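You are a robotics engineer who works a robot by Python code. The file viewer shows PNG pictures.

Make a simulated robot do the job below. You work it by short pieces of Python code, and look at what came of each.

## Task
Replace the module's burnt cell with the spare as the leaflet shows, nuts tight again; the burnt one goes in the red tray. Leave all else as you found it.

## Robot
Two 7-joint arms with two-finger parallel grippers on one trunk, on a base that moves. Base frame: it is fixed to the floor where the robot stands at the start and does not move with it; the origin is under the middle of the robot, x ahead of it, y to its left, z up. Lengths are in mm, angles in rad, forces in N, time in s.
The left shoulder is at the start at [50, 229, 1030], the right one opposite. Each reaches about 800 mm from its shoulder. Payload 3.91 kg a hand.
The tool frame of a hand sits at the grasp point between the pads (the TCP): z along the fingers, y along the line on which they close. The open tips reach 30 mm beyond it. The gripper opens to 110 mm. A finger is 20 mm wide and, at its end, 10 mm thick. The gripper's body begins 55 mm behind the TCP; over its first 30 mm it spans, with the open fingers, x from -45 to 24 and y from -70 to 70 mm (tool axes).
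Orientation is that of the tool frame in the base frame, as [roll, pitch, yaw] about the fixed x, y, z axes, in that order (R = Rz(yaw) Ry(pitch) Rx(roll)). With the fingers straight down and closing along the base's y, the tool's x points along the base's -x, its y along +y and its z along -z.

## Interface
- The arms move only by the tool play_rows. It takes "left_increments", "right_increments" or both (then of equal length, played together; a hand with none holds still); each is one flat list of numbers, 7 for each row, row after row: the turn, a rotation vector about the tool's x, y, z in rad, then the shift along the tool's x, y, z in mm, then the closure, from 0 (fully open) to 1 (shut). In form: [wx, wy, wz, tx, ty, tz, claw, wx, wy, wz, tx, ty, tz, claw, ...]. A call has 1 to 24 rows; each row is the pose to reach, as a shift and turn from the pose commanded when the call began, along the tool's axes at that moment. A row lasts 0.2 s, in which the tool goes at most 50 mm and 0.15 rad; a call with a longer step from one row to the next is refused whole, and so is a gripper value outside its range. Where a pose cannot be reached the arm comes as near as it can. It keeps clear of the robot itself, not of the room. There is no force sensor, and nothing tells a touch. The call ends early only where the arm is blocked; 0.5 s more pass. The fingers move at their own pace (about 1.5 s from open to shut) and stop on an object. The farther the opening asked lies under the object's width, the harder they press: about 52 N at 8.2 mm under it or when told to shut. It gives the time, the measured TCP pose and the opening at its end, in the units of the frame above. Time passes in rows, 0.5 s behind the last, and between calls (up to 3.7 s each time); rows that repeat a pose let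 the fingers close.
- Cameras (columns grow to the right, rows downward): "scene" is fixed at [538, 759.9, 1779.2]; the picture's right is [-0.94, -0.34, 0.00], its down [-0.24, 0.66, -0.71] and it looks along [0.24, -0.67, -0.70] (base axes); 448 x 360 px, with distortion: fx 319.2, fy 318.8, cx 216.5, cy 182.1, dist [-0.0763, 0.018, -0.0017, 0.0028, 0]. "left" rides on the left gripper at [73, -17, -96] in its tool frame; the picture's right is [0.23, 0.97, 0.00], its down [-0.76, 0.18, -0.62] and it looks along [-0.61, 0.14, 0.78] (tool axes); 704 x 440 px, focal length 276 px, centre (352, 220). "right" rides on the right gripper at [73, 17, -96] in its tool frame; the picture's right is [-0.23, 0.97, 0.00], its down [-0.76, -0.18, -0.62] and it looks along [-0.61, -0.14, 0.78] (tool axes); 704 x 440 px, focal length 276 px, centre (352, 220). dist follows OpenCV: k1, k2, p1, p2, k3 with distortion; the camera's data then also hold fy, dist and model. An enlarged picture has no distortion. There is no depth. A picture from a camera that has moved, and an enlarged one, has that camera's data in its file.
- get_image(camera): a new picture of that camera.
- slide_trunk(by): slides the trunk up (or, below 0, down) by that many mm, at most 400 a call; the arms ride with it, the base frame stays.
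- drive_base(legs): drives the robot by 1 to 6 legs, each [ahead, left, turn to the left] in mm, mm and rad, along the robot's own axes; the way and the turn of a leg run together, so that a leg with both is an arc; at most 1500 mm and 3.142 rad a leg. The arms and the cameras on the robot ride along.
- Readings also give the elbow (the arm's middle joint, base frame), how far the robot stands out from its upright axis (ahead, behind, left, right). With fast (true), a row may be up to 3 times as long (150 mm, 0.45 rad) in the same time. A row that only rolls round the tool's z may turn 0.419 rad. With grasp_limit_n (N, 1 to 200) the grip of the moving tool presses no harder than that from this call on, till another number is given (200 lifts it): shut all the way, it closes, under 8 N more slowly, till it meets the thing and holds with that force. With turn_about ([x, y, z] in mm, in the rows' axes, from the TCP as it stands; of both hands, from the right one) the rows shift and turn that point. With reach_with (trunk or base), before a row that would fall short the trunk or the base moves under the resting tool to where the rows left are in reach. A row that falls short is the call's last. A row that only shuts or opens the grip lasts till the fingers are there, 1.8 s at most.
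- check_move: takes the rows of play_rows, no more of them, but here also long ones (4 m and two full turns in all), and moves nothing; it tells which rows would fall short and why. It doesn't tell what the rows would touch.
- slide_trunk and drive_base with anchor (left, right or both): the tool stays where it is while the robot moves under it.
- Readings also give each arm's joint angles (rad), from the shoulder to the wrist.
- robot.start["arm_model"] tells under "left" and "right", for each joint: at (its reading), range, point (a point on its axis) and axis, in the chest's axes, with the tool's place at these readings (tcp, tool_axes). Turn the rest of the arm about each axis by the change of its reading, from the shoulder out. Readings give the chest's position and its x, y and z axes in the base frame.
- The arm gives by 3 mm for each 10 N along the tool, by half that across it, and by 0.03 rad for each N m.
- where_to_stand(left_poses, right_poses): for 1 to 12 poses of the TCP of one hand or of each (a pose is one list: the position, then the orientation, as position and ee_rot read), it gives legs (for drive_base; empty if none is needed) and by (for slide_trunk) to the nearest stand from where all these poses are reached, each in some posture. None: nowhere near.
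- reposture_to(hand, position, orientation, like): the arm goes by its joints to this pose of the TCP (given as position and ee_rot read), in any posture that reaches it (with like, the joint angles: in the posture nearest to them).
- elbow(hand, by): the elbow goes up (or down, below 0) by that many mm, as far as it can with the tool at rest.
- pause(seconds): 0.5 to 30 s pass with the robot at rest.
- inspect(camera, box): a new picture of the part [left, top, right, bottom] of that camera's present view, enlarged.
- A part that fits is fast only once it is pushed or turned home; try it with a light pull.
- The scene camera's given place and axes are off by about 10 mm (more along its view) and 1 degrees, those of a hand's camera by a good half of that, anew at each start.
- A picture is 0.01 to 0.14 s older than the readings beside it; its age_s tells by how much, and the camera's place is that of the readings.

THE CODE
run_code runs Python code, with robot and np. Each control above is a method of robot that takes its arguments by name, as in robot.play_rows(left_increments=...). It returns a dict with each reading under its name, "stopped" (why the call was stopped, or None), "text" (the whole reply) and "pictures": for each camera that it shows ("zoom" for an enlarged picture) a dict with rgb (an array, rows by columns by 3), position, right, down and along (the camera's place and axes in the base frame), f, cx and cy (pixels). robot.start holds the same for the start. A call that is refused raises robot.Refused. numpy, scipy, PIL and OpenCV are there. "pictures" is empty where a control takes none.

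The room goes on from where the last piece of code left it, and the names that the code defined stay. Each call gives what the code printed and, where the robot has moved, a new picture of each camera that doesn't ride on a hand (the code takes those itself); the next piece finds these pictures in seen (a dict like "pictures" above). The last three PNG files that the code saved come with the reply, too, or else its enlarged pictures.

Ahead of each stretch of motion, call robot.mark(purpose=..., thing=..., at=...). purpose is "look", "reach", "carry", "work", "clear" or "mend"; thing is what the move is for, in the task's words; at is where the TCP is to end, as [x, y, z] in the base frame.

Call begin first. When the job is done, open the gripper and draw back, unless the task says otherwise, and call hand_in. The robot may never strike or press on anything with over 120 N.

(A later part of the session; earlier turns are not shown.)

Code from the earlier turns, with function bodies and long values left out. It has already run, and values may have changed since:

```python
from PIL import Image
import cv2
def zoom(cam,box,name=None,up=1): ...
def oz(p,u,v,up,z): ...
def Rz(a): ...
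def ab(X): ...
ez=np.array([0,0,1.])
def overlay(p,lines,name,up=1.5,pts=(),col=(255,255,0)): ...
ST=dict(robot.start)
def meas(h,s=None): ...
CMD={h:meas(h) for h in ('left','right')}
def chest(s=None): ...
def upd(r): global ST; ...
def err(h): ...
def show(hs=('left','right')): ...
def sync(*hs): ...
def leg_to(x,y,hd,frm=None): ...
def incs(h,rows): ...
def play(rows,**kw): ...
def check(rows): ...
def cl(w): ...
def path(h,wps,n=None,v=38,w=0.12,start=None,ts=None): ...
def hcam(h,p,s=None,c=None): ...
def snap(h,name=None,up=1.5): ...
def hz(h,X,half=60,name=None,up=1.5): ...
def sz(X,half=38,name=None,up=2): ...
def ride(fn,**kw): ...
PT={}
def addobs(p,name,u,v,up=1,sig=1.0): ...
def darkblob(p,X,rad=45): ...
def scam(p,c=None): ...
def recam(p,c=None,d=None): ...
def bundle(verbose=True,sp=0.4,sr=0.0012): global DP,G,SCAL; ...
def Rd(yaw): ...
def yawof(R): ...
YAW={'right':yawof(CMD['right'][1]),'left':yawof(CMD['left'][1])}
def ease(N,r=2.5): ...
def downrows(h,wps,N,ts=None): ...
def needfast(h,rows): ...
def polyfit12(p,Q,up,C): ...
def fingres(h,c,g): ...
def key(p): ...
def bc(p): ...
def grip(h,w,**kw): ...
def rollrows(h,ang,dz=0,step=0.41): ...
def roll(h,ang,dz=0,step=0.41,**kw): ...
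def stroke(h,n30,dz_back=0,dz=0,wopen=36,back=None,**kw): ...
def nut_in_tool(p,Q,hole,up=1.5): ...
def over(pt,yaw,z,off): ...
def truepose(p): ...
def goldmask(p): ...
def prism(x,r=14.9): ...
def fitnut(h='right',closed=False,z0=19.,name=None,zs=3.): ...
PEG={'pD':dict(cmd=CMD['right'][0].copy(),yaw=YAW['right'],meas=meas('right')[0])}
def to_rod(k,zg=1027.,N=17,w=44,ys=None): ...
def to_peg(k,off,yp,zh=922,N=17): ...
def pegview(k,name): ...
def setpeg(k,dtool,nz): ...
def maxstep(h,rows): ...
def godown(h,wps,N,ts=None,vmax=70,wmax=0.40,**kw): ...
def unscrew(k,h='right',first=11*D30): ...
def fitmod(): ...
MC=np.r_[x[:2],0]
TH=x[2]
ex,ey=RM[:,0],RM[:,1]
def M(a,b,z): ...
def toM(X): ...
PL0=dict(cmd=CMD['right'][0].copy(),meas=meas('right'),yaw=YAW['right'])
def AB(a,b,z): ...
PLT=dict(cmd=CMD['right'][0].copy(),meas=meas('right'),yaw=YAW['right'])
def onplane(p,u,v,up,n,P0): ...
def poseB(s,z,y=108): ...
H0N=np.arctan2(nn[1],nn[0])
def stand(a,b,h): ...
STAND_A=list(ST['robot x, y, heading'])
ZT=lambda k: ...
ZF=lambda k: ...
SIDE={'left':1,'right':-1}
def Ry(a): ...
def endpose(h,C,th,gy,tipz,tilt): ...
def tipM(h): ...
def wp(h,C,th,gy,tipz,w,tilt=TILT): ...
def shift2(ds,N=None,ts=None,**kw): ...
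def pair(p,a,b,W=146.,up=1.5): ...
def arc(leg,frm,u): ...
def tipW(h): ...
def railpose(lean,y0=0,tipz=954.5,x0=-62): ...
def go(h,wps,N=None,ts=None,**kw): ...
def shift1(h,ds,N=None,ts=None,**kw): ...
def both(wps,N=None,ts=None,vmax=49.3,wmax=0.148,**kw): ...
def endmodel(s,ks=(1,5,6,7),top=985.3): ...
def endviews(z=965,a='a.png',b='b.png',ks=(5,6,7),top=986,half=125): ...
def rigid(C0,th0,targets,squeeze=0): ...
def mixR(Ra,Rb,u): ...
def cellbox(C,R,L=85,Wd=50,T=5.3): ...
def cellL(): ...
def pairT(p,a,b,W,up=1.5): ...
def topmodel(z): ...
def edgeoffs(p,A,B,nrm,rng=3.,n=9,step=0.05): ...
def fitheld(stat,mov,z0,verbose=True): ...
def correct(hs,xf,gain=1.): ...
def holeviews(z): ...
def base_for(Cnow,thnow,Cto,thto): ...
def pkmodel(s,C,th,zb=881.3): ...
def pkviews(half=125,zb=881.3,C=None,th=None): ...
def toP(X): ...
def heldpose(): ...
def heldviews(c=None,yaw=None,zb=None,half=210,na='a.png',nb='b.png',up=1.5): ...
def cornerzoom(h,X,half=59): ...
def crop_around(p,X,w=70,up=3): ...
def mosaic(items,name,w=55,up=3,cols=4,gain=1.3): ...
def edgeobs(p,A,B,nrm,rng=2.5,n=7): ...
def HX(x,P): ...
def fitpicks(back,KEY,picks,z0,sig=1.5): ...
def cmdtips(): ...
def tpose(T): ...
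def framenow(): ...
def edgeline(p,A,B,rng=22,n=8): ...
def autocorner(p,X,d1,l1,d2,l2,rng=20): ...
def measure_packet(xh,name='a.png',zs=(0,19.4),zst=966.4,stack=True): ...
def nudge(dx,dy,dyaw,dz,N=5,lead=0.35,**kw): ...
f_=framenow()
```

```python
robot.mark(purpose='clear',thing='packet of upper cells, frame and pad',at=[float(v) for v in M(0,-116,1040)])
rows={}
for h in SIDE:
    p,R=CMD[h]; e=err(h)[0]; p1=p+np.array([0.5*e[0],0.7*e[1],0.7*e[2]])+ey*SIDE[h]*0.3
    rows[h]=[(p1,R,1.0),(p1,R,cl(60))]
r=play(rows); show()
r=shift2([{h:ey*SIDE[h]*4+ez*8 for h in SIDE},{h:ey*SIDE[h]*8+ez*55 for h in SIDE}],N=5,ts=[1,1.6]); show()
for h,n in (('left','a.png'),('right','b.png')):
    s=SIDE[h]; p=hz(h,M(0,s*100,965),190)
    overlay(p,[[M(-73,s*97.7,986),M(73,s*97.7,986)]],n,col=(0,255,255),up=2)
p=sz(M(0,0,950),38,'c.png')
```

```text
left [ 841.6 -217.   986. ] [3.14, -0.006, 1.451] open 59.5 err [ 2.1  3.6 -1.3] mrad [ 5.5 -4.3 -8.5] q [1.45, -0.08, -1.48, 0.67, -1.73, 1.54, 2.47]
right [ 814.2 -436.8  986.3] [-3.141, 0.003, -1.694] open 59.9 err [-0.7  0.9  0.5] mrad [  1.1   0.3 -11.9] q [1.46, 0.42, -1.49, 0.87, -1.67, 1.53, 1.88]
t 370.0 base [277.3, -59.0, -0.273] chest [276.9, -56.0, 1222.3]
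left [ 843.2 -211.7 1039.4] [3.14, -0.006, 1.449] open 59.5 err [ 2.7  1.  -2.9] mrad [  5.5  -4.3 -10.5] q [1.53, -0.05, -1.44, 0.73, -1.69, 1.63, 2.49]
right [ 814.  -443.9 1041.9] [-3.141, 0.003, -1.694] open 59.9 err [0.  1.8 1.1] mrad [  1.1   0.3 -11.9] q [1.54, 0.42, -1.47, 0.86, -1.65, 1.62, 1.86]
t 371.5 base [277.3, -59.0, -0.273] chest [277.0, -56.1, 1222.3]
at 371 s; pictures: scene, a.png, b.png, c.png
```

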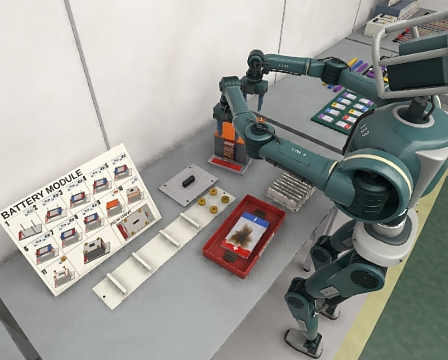

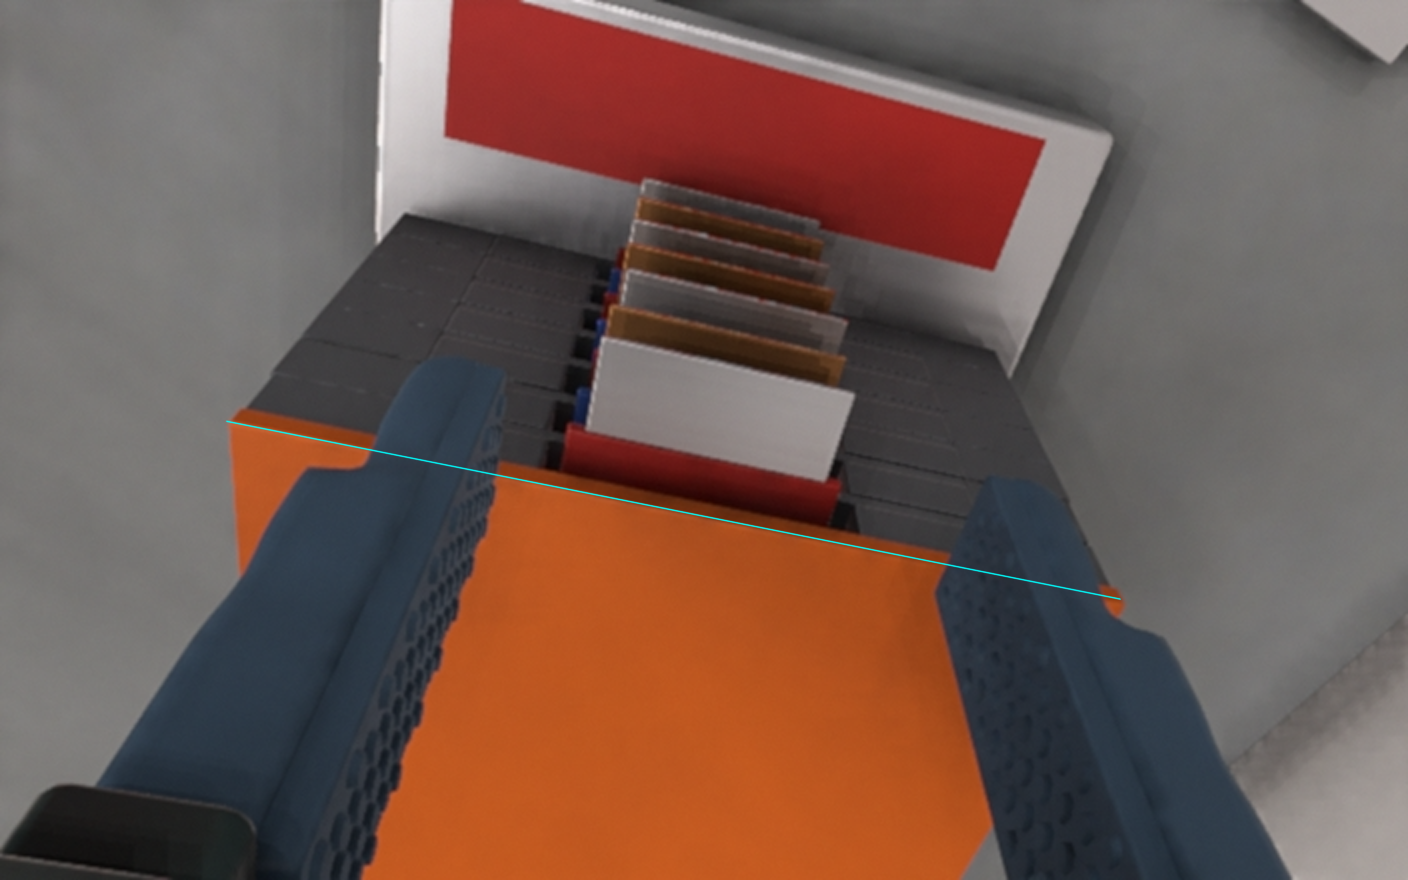

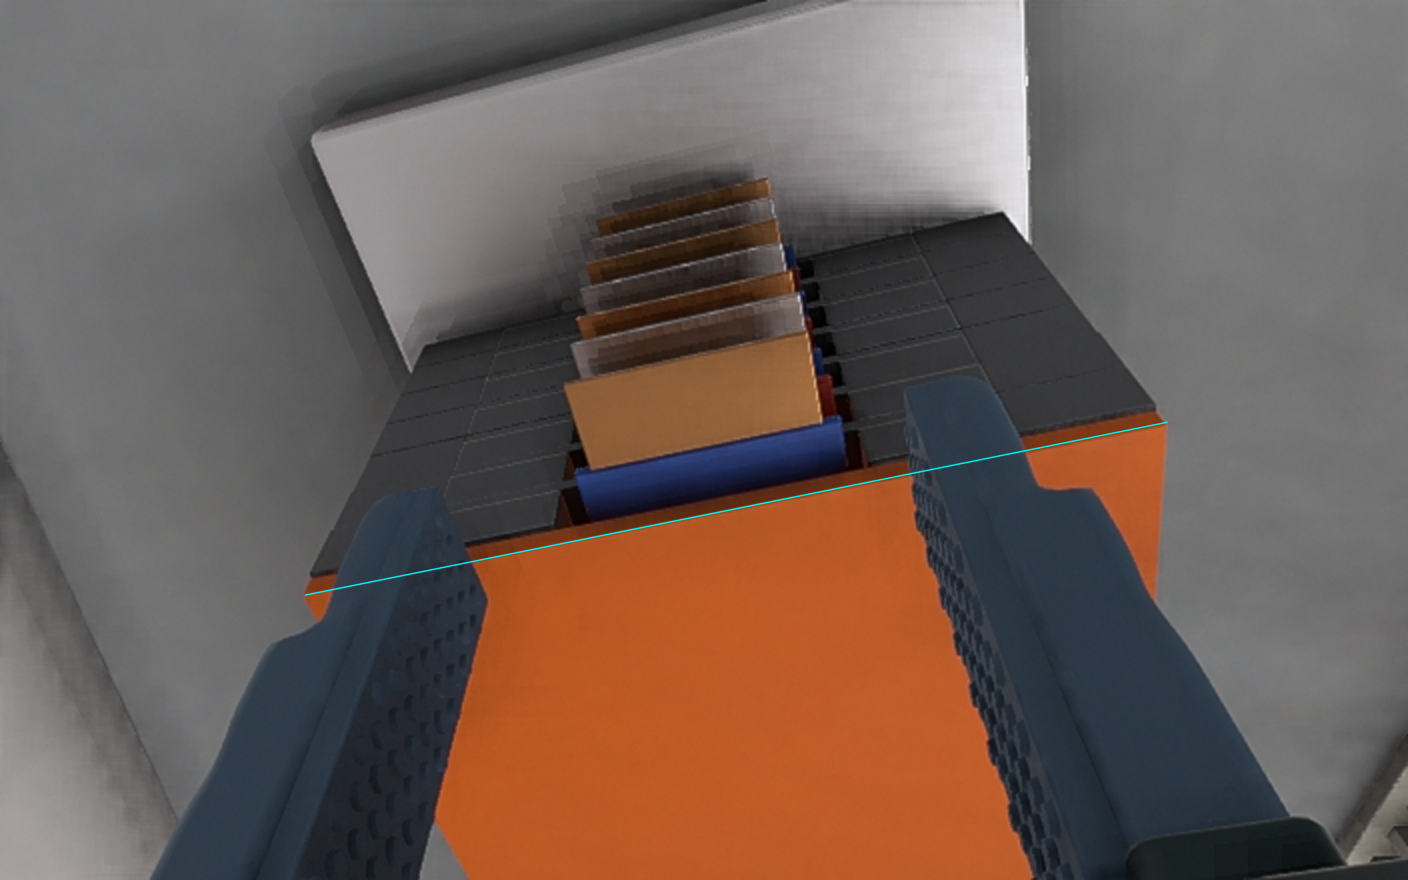

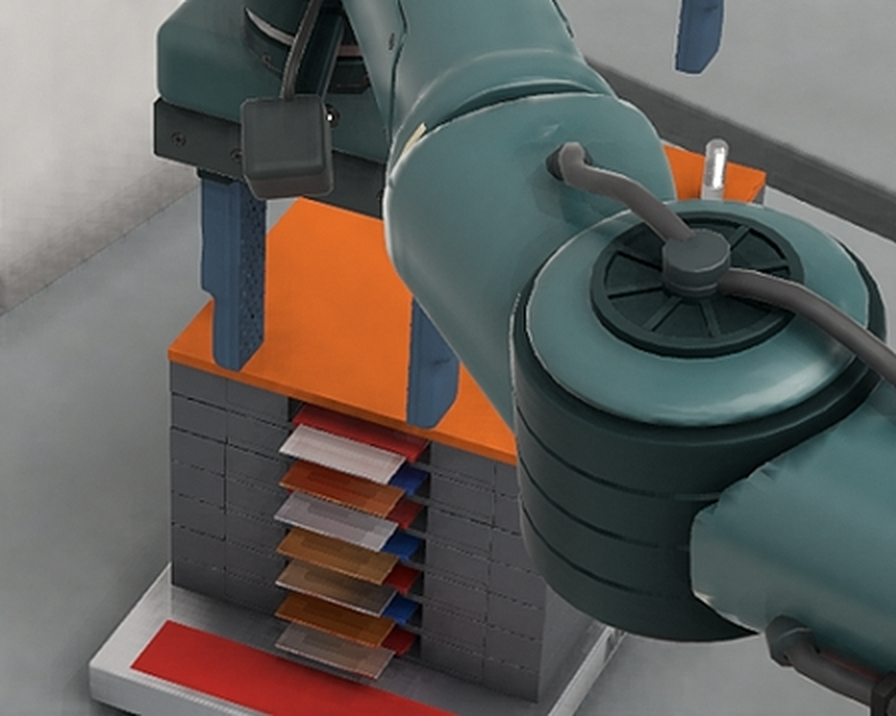

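```python
p=zoom('scene',[0,140,165,300],'a.png',2.5)
p=zoom('scene',[25,225,105,295],'b.png',2.5)
p=zoom('scene',[85,185,165,255],'c.png',2.5)
```

```text
at 371 s; pictures: a.png, b.png, c.png
```

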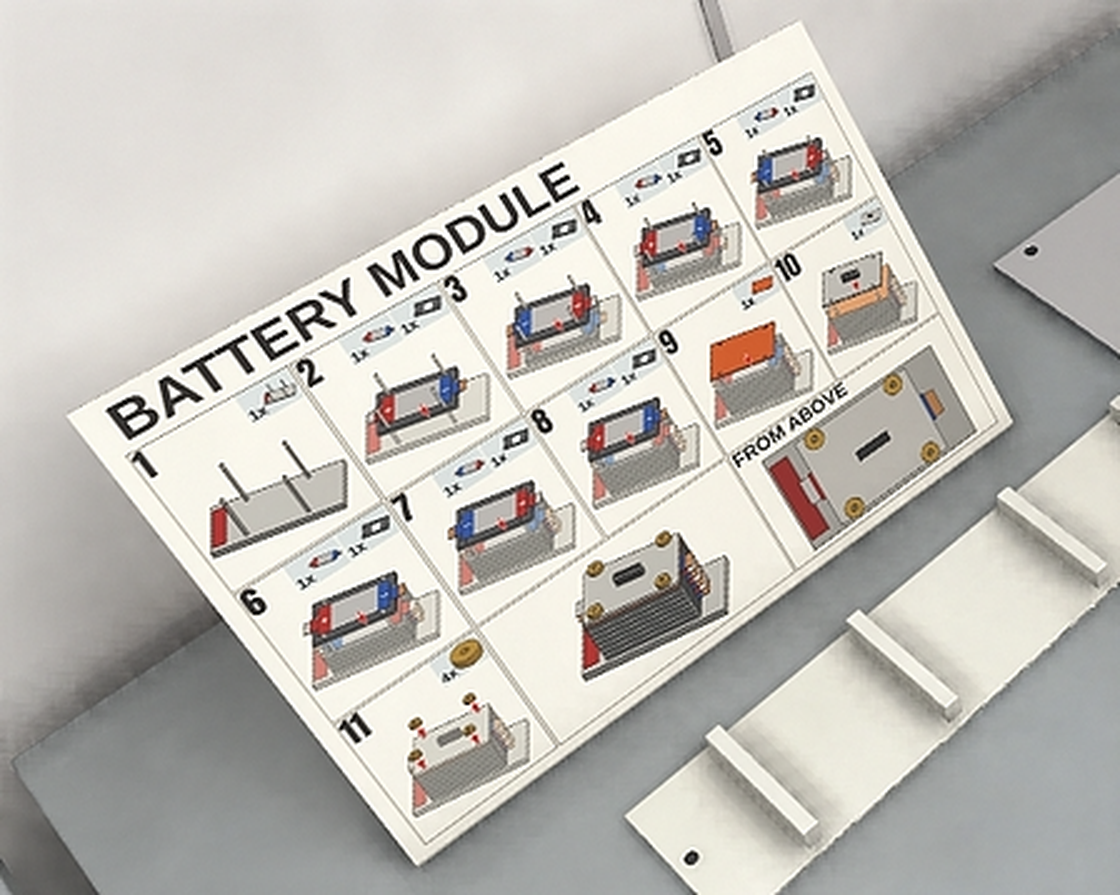

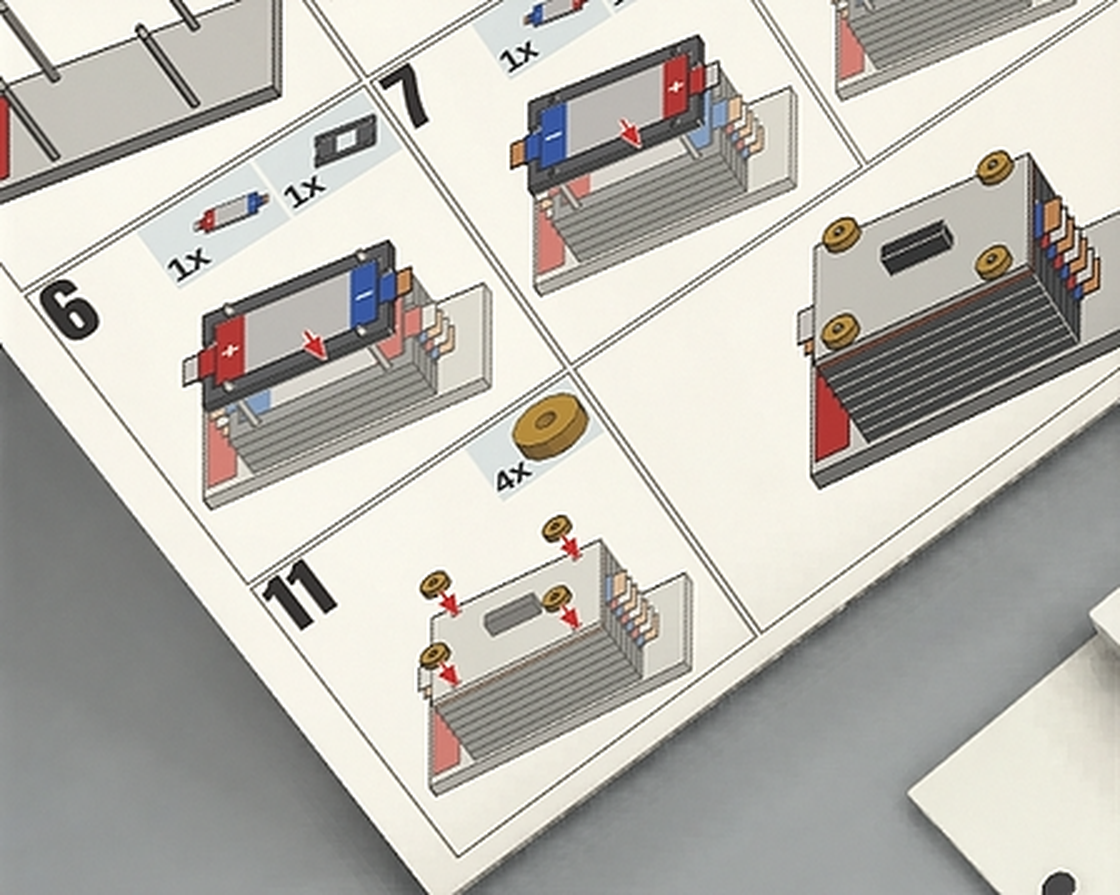

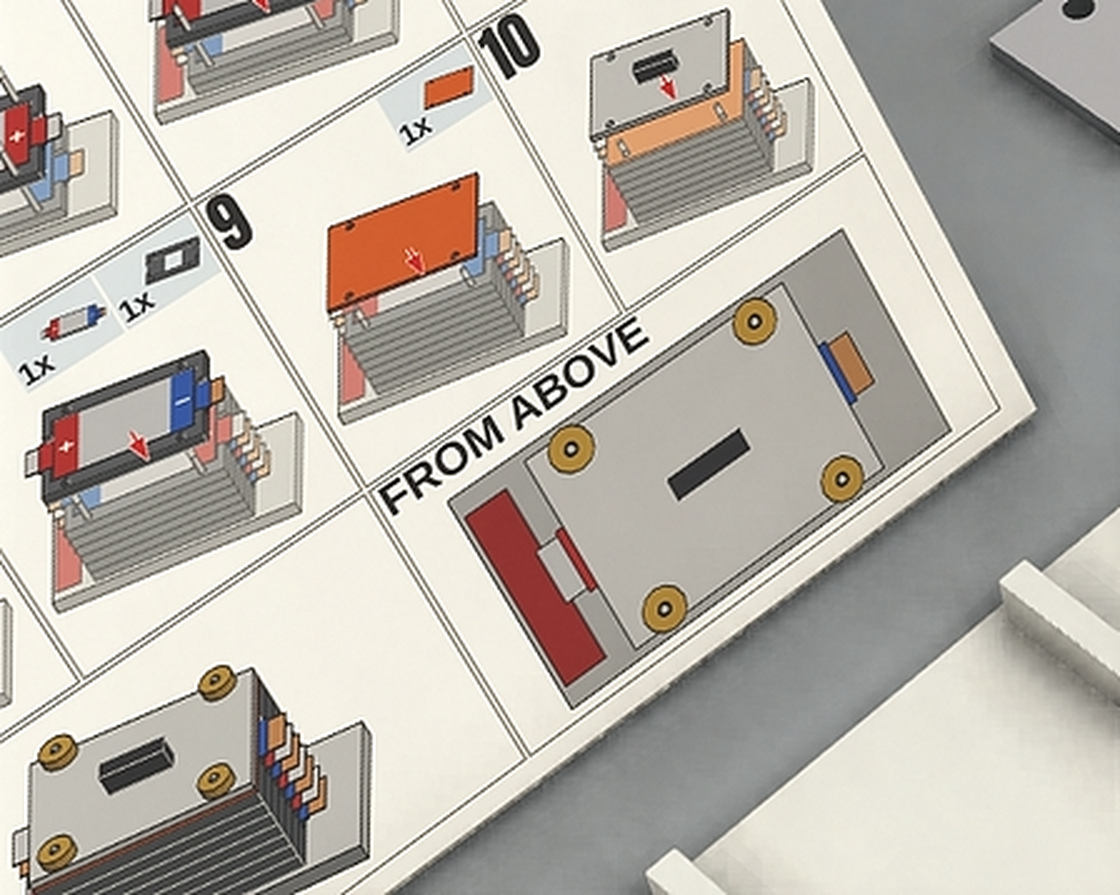

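```python
sync('left','right')
def rel2w(v,st=None):
    st=ST['robot x, y, heading'] if st is None else st
    return np.r_[st[:2],0]+Rz(st[2])@np.array(v,float)
print(STAND_A,PLT,PL0,H0N)
hd=ST['robot x, y, heading'][2]
YAW['right']=ST['right_ee_rot'][2]-np.pi; YAW['left']=ST['left_ee_rot'][2]-np.pi
print(YAW, np.round(Rd(YAW['right'])-CMD['right'][1],3))
yR=-1.93-(STAND_A[2]-hd)
pR=rel2w([520,-330,1085]); pL=rel2w([400,230,1130])
N=16
rowsR,yend=downrows('right',[(CMD['right'][0]+[0,-8,30],YAW['right']+0.25,56),(pR,yR,36)],N,[1,5])
rowsL,yl=downrows('left',[(CMD['left'][0]+[0,20,30],YAW['left'],59),(pL,YAW['left']-0.5,59)],N,[1,5])
print(maxstep('right',rowsR),maxstep('left',rowsL))
print(check({'left':rowsL,'right':rowsR}))
mid=stand(245,60,0.3); print(mid,ab(np.r_[STAND_A[:2],0]))
for frm,to in ((ST['robot x, y, heading'],STAND_A),):
    lg=leg_to(*to,frm=frm); print(lg)
    for u in np.linspace(0,1,5):
        q=arc(lg,frm,u); print(np.round(q,2),np.round(ab(q)),np.round(ab(rel2w([520,-330,1085],q))))
```

```text
[230.6, 5.1, 0.522] {'cmd': array([952.6, -51.7, 898.6]), 'meas': (array([951.7, -53. , 899.8]), array([[ 0.4,  0.9, -0. ],
       [ 0.9, -0.4, -0. ],
       [-0. ,  0. , -1. ]])), 'yaw': np.float64(-1.9319238145877387)} {'cmd': array([ 829.1, -326.6, 1025.2]), 'meas': (array([ 827.8, -327.6, 1026.8]), array([[ 0.1,  1. ,  0. ],
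       [ 1. , -0.1,  0. ],
       [ 0. ,  0. , -1. ]])), 'yaw': np.float64(-1.6903445963002726), 'NL': {'position': array([ 853.3, -260.1, 1115.5]), 'right': array([ 0.9, -0.3,  0. ]), 'down': array([-0.3, -0.7,  0.6]), 'along': array([-0.2, -0.6, -0.8]), 'f': 1645.8, 'cx': 1603.7, 'cy': 1160.0, 'rgb': array([[[ 83,  80,  80],
        [ 84,  82,  81],
        [ 84,  84,  83],
        ...,
        [232, 230, 233],
        [231, 230, 232],
        [232, 232, 233]],

       [[ 84,  82,  82],
        [ 84,  83,  82],
        [ 84,  84,  83],
        ...,
        [236, 234, 237],
        [235, 233, 236],
        [235, 234, 235]],

       [[ 83,  83,  83],
        [ 84,  84,  83],
        [ 85,  85,  84],
        ...,
        [234, 233, 235],
        [234, 233, 235],
        [234, 233, 234]],

       ...,

       [[ 54,  51,  51],
        [ 52,  50,  50],
        [ 52,  50,  51],
        ...,
        [236, 235, 237],
        [235, 235, 236],
        [236, 235, 236]],

       [[ 57,  55,  54],
        [ 54,  52,  51],
        [ 55,  53,  53],
        ...,
        [237, 237, 238],
        [238, 237, 238],
        [238, 238, 238]],

       [[ 52,  50,  49],
        [ 53,  51,  51],
        [ 55,  52,  51],
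        ...,
        [237, 236, 238],
        [237, 237, 237],
        [236, 236, 235]]], shape=(440, 704, 3), dtype=uint8), 'hand': 'right', 'X': array([ 827.8, -327.6, 1026.8]), 'R': array([[ 0.1,  1. ,  0. ],
       [ 1. , -0.1,  0. ],
       [ 0. ,  0. , -1. ]])}, 'FR': {'position': array([ 853.3, -260.1, 1115.5]), 'right': array([ 0.9, -0.3,  0. ]), 'down': array([-0.3, -0.7,  0.6]), 'along': array([-0.2, -0.6, -0.8]), 'f': 1644.6, 'cx': -378.9, 'cy': -38.2, 'rgb': array([[[148, 146, 147],
        [148, 146, 146],
        [150, 147, 147],
        ...,
        [117, 118, 119],
        [116, 117, 118],
        [113, 116, 116]],

       [[149, 146, 147],
        [149, 146, 146],
        [151, 148, 147],
        ...,
        [110, 111, 112],
        [108, 110, 111],
        [106, 108, 108]],

       [[151, 147, 148],
        [151, 147, 147],
        [151, 147, 147],
        ...,
        [115, 115, 116],
        [113, 114, 114],
        [111, 112, 111]],

       ...,

       [[ 35,  39,  39],
        [ 35,  39,  39],
        [ 37,  40,  40],
        ...,
        [ 45,  48,  48],
        [ 46,  50,  49],
        [ 45,  49,  47]],

       [[ 36,  40,  40],
        [ 35,  38,  39],
        [ 36,  39,  39],
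        ...,
        [ 46,  49,  49],
        [ 45,  49,  48],
        [ 46,  51,  48]],

       [[ 35,  40,  40],
        [ 35,  39,  39],
        [ 35,  39,  39],
        ...,
        [ 46,  50,  50],
        [ 46,  50,  48],
        [ 45,  50,  47]]], shape=(440, 704, 3), dtype=uint8), 'hand': 'right', 'X': array([ 827.8, -327.6, 1026.8]), 'R': array([[ 0.1,  1. ,  0. ],
       [ 1. , -0.1,  0. ],
       [ 0. ,  0. , -1. ]])}} -0.37522478722062336
{'right': -4.835592653589793, 'left': -1.692592653589793} [[-0. -0. -0.]
 [-0. -0. -0.]
 [ 0.  0. -0.]]
(np.float64(18.945809238347465), 0.19051922087648654) (np.float64(33.2689960250141), 0.07074345496113388)
every row is in reach
[np.float64(249.94309109312124), np.float64(-33.96249718168097), np.float64(-0.07522478722062337)] [212.7  89.3]
[-39.40831210033942, 71.2649466805458, 0.795]
[277.3 -59.   -0.3] [280.  47.] [ 831. -228.]
[270.7 -39.8  -0.1] [266.  62.] [861. -99.]
[260.4 -22.2   0.1] [250.  75.] [865.  34.]
[246.9  -7.1   0.3] [232.  84.] [843. 166.]
[230.6   5.1   0.5] [213.  89.] [795. 290.]
at 371 s; pictures: scene
```

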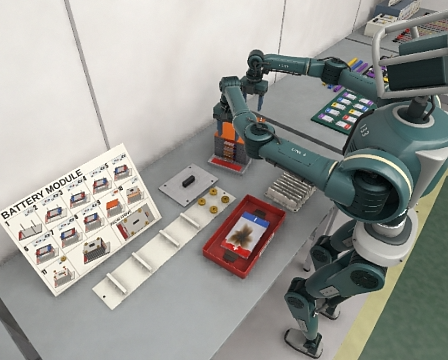

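```python
robot.mark(purpose='reach',thing='top plate',at=[951.7,-53.0,900.0])
r=play({'left':rowsL,'right':rowsR},fast=True); YAW['right']=yend; YAW['left']=yl; print(r['stopped']); show()
h0=ST['robot x, y, heading'][2]
r=ride(robot.drive_base,legs=[leg_to(*mid),leg_to(*STAND_A,frm=mid)]); print(r['stopped']); show()
dh=ST['robot x, y, heading'][2]-h0
for h in SIDE: YAW[h]+=dh
print(YAW,ST['right_ee_rot'][2]-np.pi)
pr=snap('right','a.png')
```

```text
None
left [ 720.4   55.7 1130.1] [3.139, 0.002, 0.954] open 59.5 err [-4.1  1.1  0.1] mrad [-3.1 -1.   5. ] q [1.68, 0.96, -1.38, 2.0, -1.39, 1.8, 2.29]
right [ 688.5 -516.9 1085.4] [3.141, 0.004, 0.415] open 37.3 err [-0.6  0.1  0.4] mrad [-2.2  3.4 -1.6] q [1.59, 0.92, -1.44, 1.44, -1.58, 1.72, -0.17]
t 375.2 base [277.3, -59.0, -0.273] chest [277.2, -56.1, 1224.3]
None
left [ 469.6  398.3 1131.8] [-3.142, 0.001, 1.724] open 59.5 err [-3.7 -2.1  0.1] mrad [-1.6 -2.9  5. ] q [1.68, 0.96, -1.38, 2.0, -1.39, 1.8, 2.3]
right [ 845.2  -34.7 1085.9] [3.14, 0.002, 1.189] open 37.3 err [-0.5 -0.3  0.4] mrad [-3.9  0.9 -1.6] q [1.59, 0.92, -1.44, 1.44, -1.58, 1.72, -0.17]
t 378.2 base [230.8, 11.6, 0.497] chest [228.2, 9.4, 1224.1]
{'right': np.float64(-1.955), 'left': np.float64(-1.4225926535897933)} -1.952592653589793
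at 378 s; pictures: scene, a.png
```

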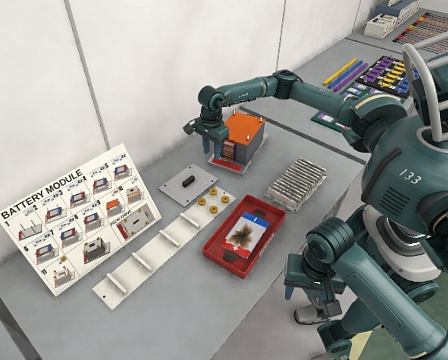

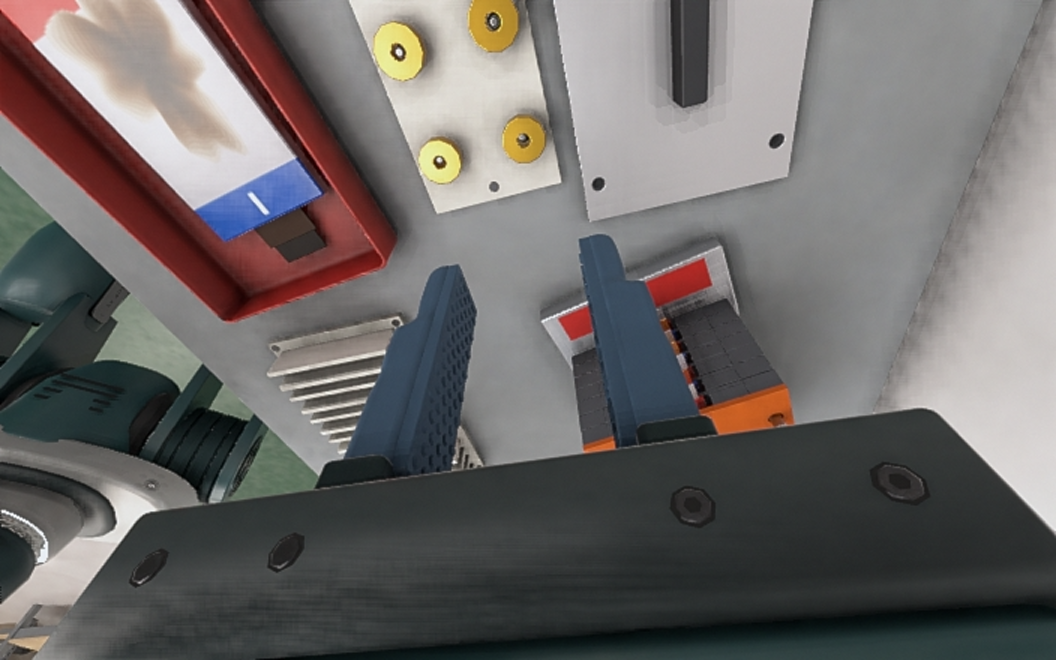

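```python
def platemodel(C,th,zt):
    P=lambda a,b,z:np.r_[C[:2],0]+Rz(th)@[a,b,zt+z]
    L=[[P(-73,-97.7,0),P(73,-97.7,0),P(73,97.7,0),P(-73,97.7,0),P(-73,-97.7,0)],[P(-7.5,-27.5,21),P(7.5,-27.5,21),P(7.5,27.5,21),P(-7.5,27.5,21),P(-7.5,-27.5,21)]]
    t=np.linspace(0,2*np.pi,25)
    for a in (-1,1):
        for b in (-1,1): L.append([P(a*61.9+5.2*np.cos(u),b*70+5.2*np.sin(u),0) for u in t])
    return L
PC=PLT['meas'][0].copy(); PTH=PLT['yaw']+np.pi/2
t=np.linspace(0,2*np.pi,25)
L=platemodel(PC,PTH,869.3)+[np.c_[PT[k][0]+15*np.cos(t),PT[k][1]+15*np.sin(t),np.full(25,878.7)] for k in ('pA','pB','pC','pD')]
p=hz('right',[900,-40,870],170); overlay(p,L,'a.png',up=2,col=(0,255,255))
print({k:{kk:vv for kk,vv in v.items() if kk in('cmd','yaw','off')} if isinstance(v,dict) else v for k,v in PEG.items()})
sync('right')
rows,y=downrows('right',[(np.r_[PC[:2]+[-10,2],975],PLT['yaw'],34),(np.r_[PC[:2],899],PLT['yaw'],34)],10)
print(check({'right':rows}))
```

```text
{'pD': {'cmd': array([865.8,  27. , 897.5]), 'yaw': np.float64(-2.056700612200851)}, 'pC': {'cmd': array([809.1,  46.4, 897.8]), 'yaw': np.float64(-2.056700612200851)}, 'pB': {'cmd': array([842.9, -36.6, 897.3]), 'yaw': np.float64(-2.3)}, 'pA': {'cmd': array([786.6, -13.6, 897.4]), 'yaw': np.float64(-1.4)}}
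every row is in reach
at 378 s; pictures: scene, a.png
```

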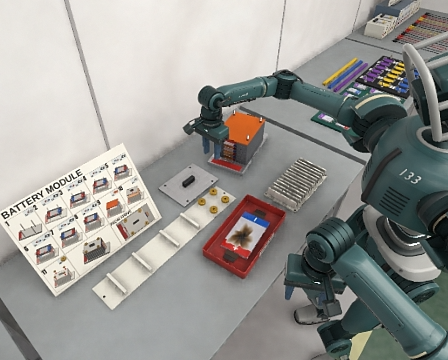

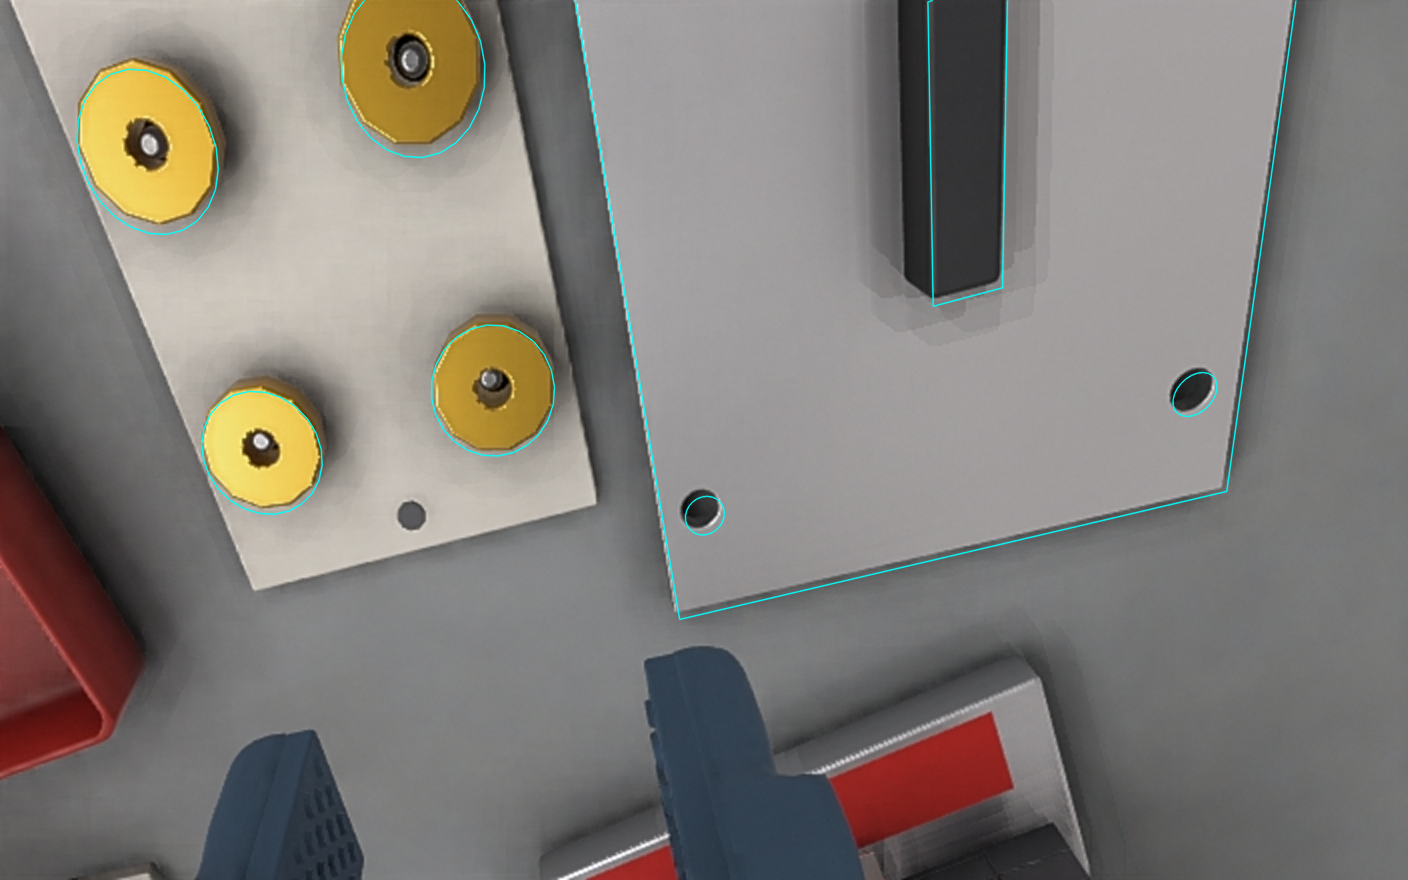

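```python
robot.mark(purpose='reach',thing='top plate',at=[951.7,-52.5,901.0])
G=np.r_[PC[:2]+[0,0.7],901.0]
r=godown('right',[(G+[-12,2,80],PLT['yaw'],34),(G+[0,0,25],PLT['yaw'],34),(G,PLT['yaw'],34)],12,[3.2,1.6,1.3]); print(r['stopped']); show(['right'])
p=snap('right'); overlay(p,platemodel(PC,PTH,869.3),'a.png',up=2,col=(0,255,255))
```

```text
None
right [952.4 -50.4 900.7] [-3.138, 0.004, 1.205] open 35.4 err [ 0.7  1.9 -0.3] mrad [-2.5  4.8 -4.7] q [1.31, 0.56, -1.48, 0.55, -1.65, 1.36, -0.72]
t 380.8 base [230.8, 11.6, 0.497] chest [228.3, 9.3, 1224.1]
at 381 s; pictures: scene, a.png
```

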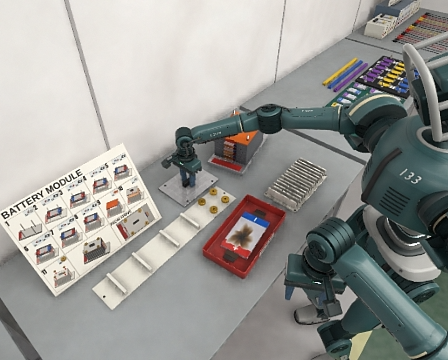

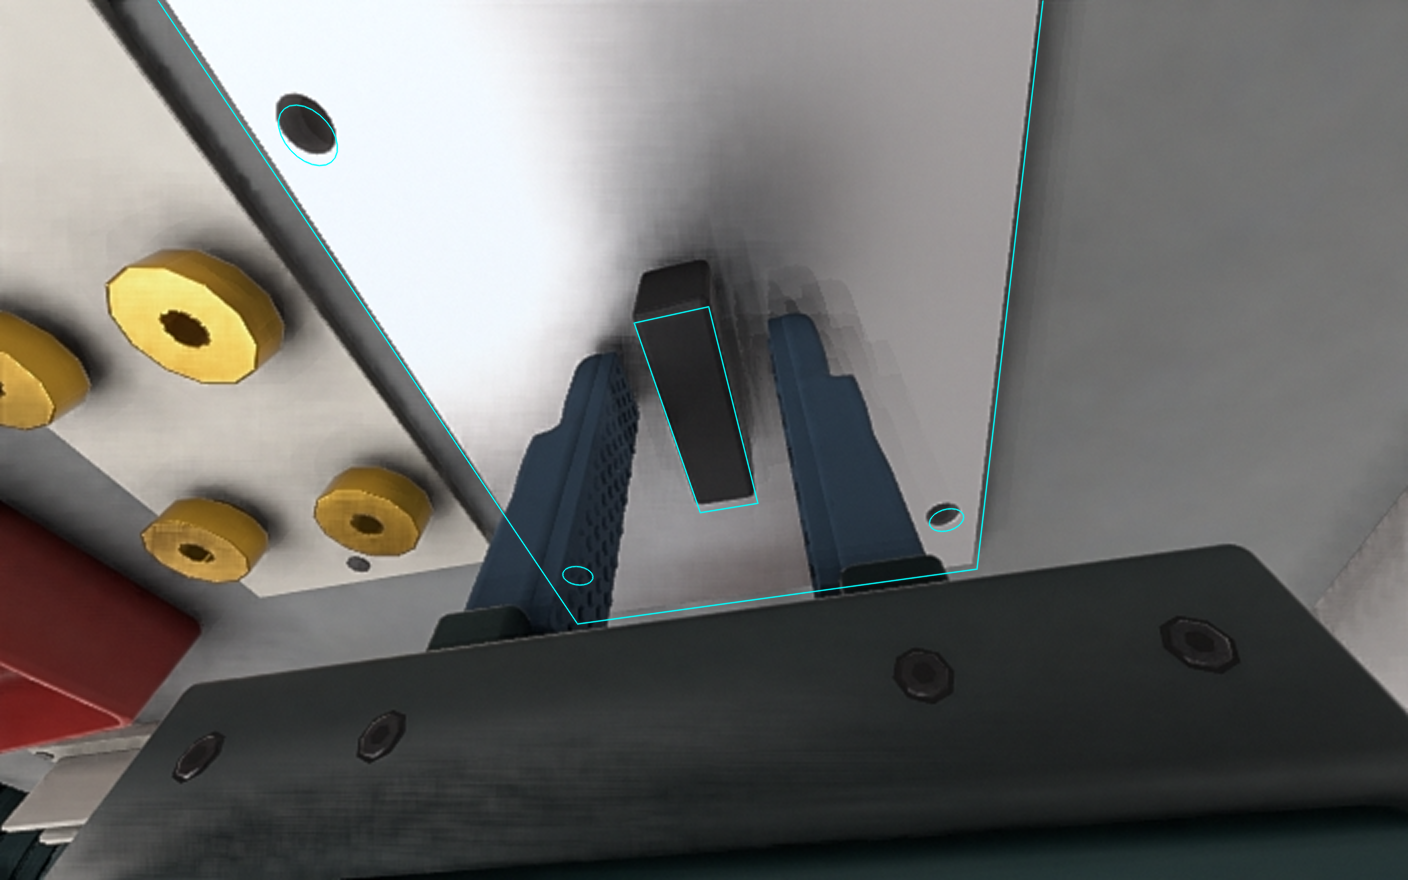

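```python
r=grip('right',0,grasp_limit_n=200); show(['right'])
PG=meas('right'); 
if 13<ST['right_opening']<17:
    robot.mark(purpose='carry',thing='top plate',at=[828.0,-328.0,1058.0])
    p0=CMD['right'][0]; y0=YAW['right']; yT=TH-np.pi/2
    H=np.r_[MC[:2],1058.]
    r=godown('right',[(p0+[0,0,40],y0,0),(p0+[-8,-12,160],y0+0.02,0),(0.5*(p0+H)*[1,1,0]+[0,0,1082],0.5*(y0+yT),0),(H+[2,5,12],yT,0),(H,yT,0)],20,[2,3,3.5,3.5,1.5],vmax=49,wmax=0.14)
    print(r['stopped']); show(['right'])
    X,R=meas('right'); print(toM(X))
    p=snap('right'); overlay(p,platemodel(X,ST['right_ee_rot'][2]-np.pi/2,X[2]-31.5)+[[M(a*61.9,b*70,986),M(a*61.9,b*70,1011.5)] for a in(-1,1) for b in(-1,1)]+topmodel(986)[:1],'a.png',up=2,col=(0,255,255))
    ps=sz(M(0,0,990),38,'b.png')
```

```text
right [952.1 -52.2 900.9] [-3.139, 0.004, 1.211] open 15.7 err [ 0.4  0.1 -0.1] mrad [-2.8  3.8  1.3] q [1.31, 0.56, -1.48, 0.55, -1.65, 1.36, -0.72]
t 381.6 base [230.8, 11.6, 0.497] chest [228.3, 9.2, 1224.1]
None
right [ 829.4 -328.4 1056.4] [3.141, -0.002, 1.457] open 15.6 err [ 1.4 -0.5 -1.6] mrad [ 1.9 -0.8  5.8] q [1.49, 1.58, -1.42, 1.5, -1.57, 1.64, -1.04]
t 386.0 base [230.8, 11.6, 0.497] chest [229.1, 8.3, 1223.9]
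[   1.5   -0.3 1056.4]
at 386 s; pictures: scene, a.png, b.png
```

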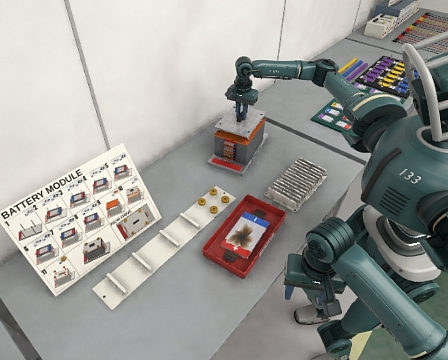

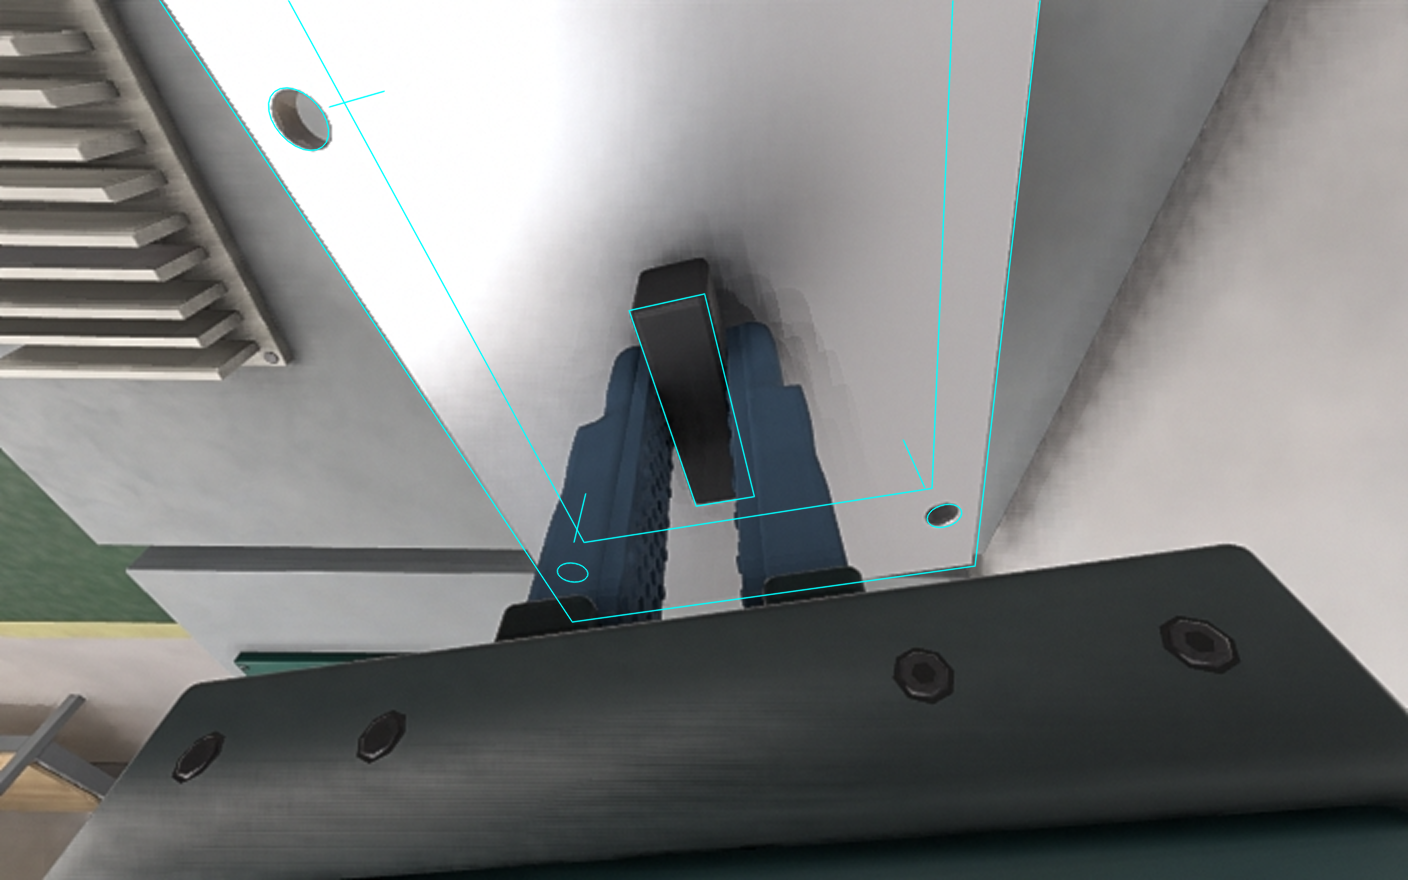

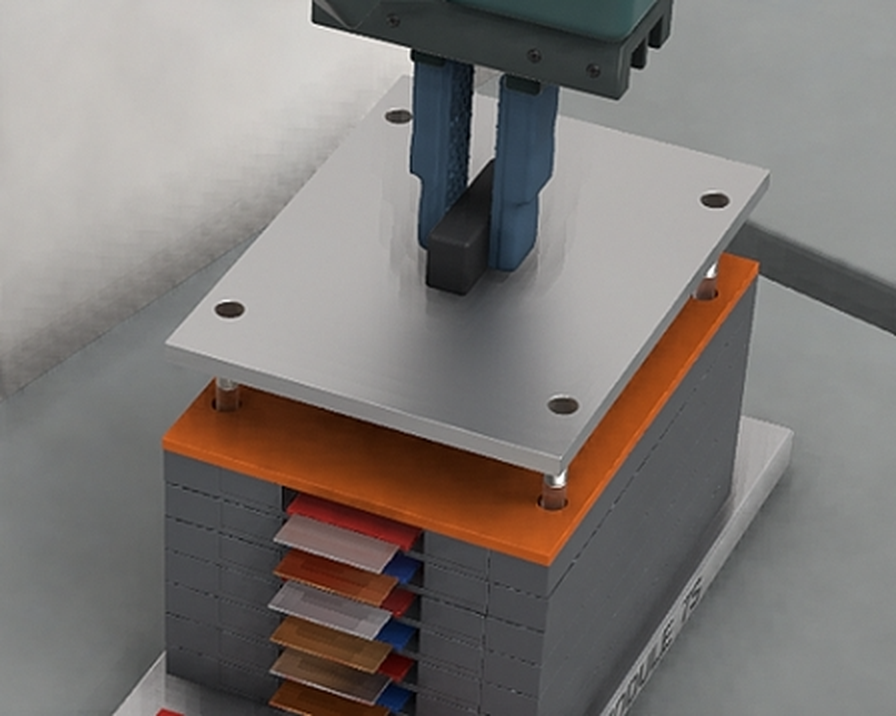

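```python
pc=scam(ps)
for nme,uv,z in (('FL',(165,343),1024.9),('NL',(560,458),1024.9),('NR',(770,169),1024.9),('FR',(402,76),1024.9),('hFL',(229,309),1024.9),('hNL',(563,404),1024.9),('hNR',(714,200),1024.9),('hFR',(398,116),1024.9),('padFL',(162,440),986),('padNL',(549,553),986),('padNR',(759,261),986),('rFL',(228,403),986),('rNL',(553,502),986),('rNR',(706,293),986)):
    print(nme,toM(oz(pc,*uv,2,z)))
overlay(pc,[[M(a*61.9,b*70,986),M(a*61.9,b*70,1025)] for a in(-1,1) for b in(-1,1)]+topmodel(986)[:1]+platemodel(MC,TH,1024.9)[:1]+platemodel(MC,TH,1024.9)[2:],'b.png',up=2,col=(0,255,255))
```

```text
FL [  73.4   95.3 1024.9]
NL [ -71.7   94.7 1024.9]
NR [ -72.   -99.2 1024.9]
FR [  72.8  -97.1 1024.9]
hFL [  63.    67.5 1024.9]
hNL [ -61.    66.7 1024.9]
hNR [ -61.3  -71.2 1024.9]
hFR [  62.6  -71.2 1024.9]
padFL [ 73.6  97.8 986. ]
padNL [-71.   95.6 986. ]
padNR [-72.2 -99.  986. ]
rFL [ 62.8  68.1 986. ]
rNL [-61.3  69.2 986. ]
rNR [-62.3 -71.  986. ]
at 386 s; pictures: b.png
```

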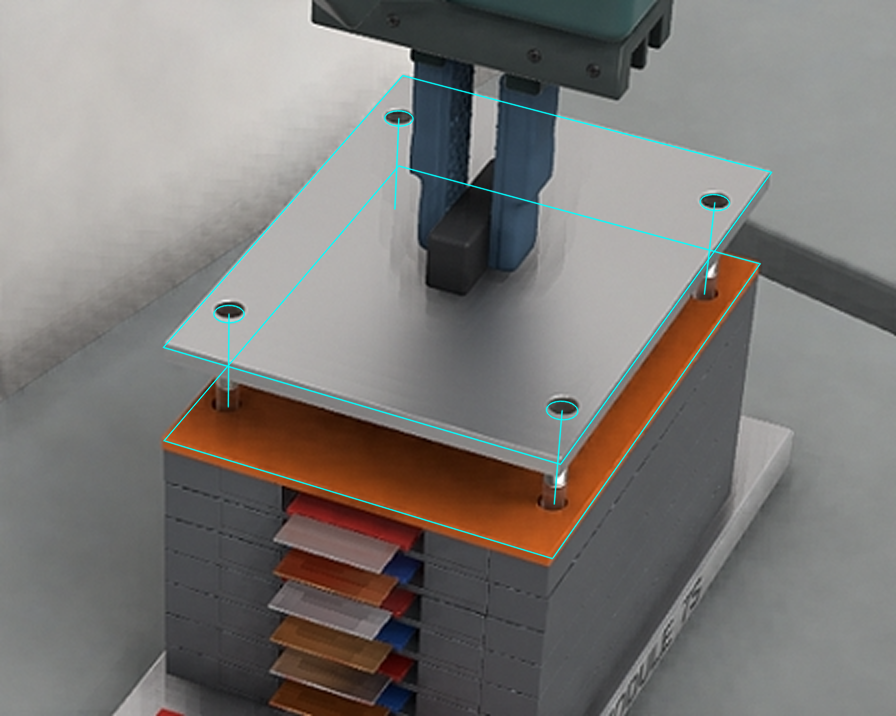

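```python
robot.mark(purpose='carry',thing='top plate',at=[828.0,-328.0,1043.0])
p0=CMD['right'][0]; sh=-0.8*ex+0.3*ey
r=godown('right',[(p0+sh+[0,0,-3],yT-0.003,0),(p0+sh+[0,0,-14],yT-0.003,0)],6,[1,1.5]); print(r['stopped']); show(['right'])
def plateholes(name='a.png'):
    X,R=meas('right'); print('tcp',toM(X),'yaw',1000*(ST['right_ee_rot'][2]-np.pi/2-TH))
    zt=X[2]-31.5; ims=[]
    for a,b in ((-1,1),(1,-1)):
        p=hz('right',M(a*61.9,b*70,zt),59); ims.append(p['rgb'])
    ps=sz(M(0,0,zt),38)
    top=np.hstack(ims); s2=cv2.resize(ps['rgb'],None,fx=2.4,fy=2.4,interpolation=cv2.INTER_CUBIC)[100:720]
    bot=np.zeros((s2.shape[0],top.shape[1],3),np.uint8); bot[:,:s2.shape[1]]=s2
    Image.fromarray(np.vstack([top,bot])).save(name)
plateholes()
```

```text
None
right [ 829.  -327.7 1043.1] [-3.14, -0.001, 1.447] open 15.6 err [ 1.8 -0.2 -0.9] mrad [ 1.2  1.5 -1.2] q [1.46, 1.58, -1.43, 1.5, -1.57, 1.6, -1.03]
t 387.6 base [230.8, 11.6, 0.497] chest [229.0, 8.4, 1224.0]
tcp [   1.     0.4 1043.1] yaw -4.248057289520532
at 388 s; pictures: scene, a.png
```

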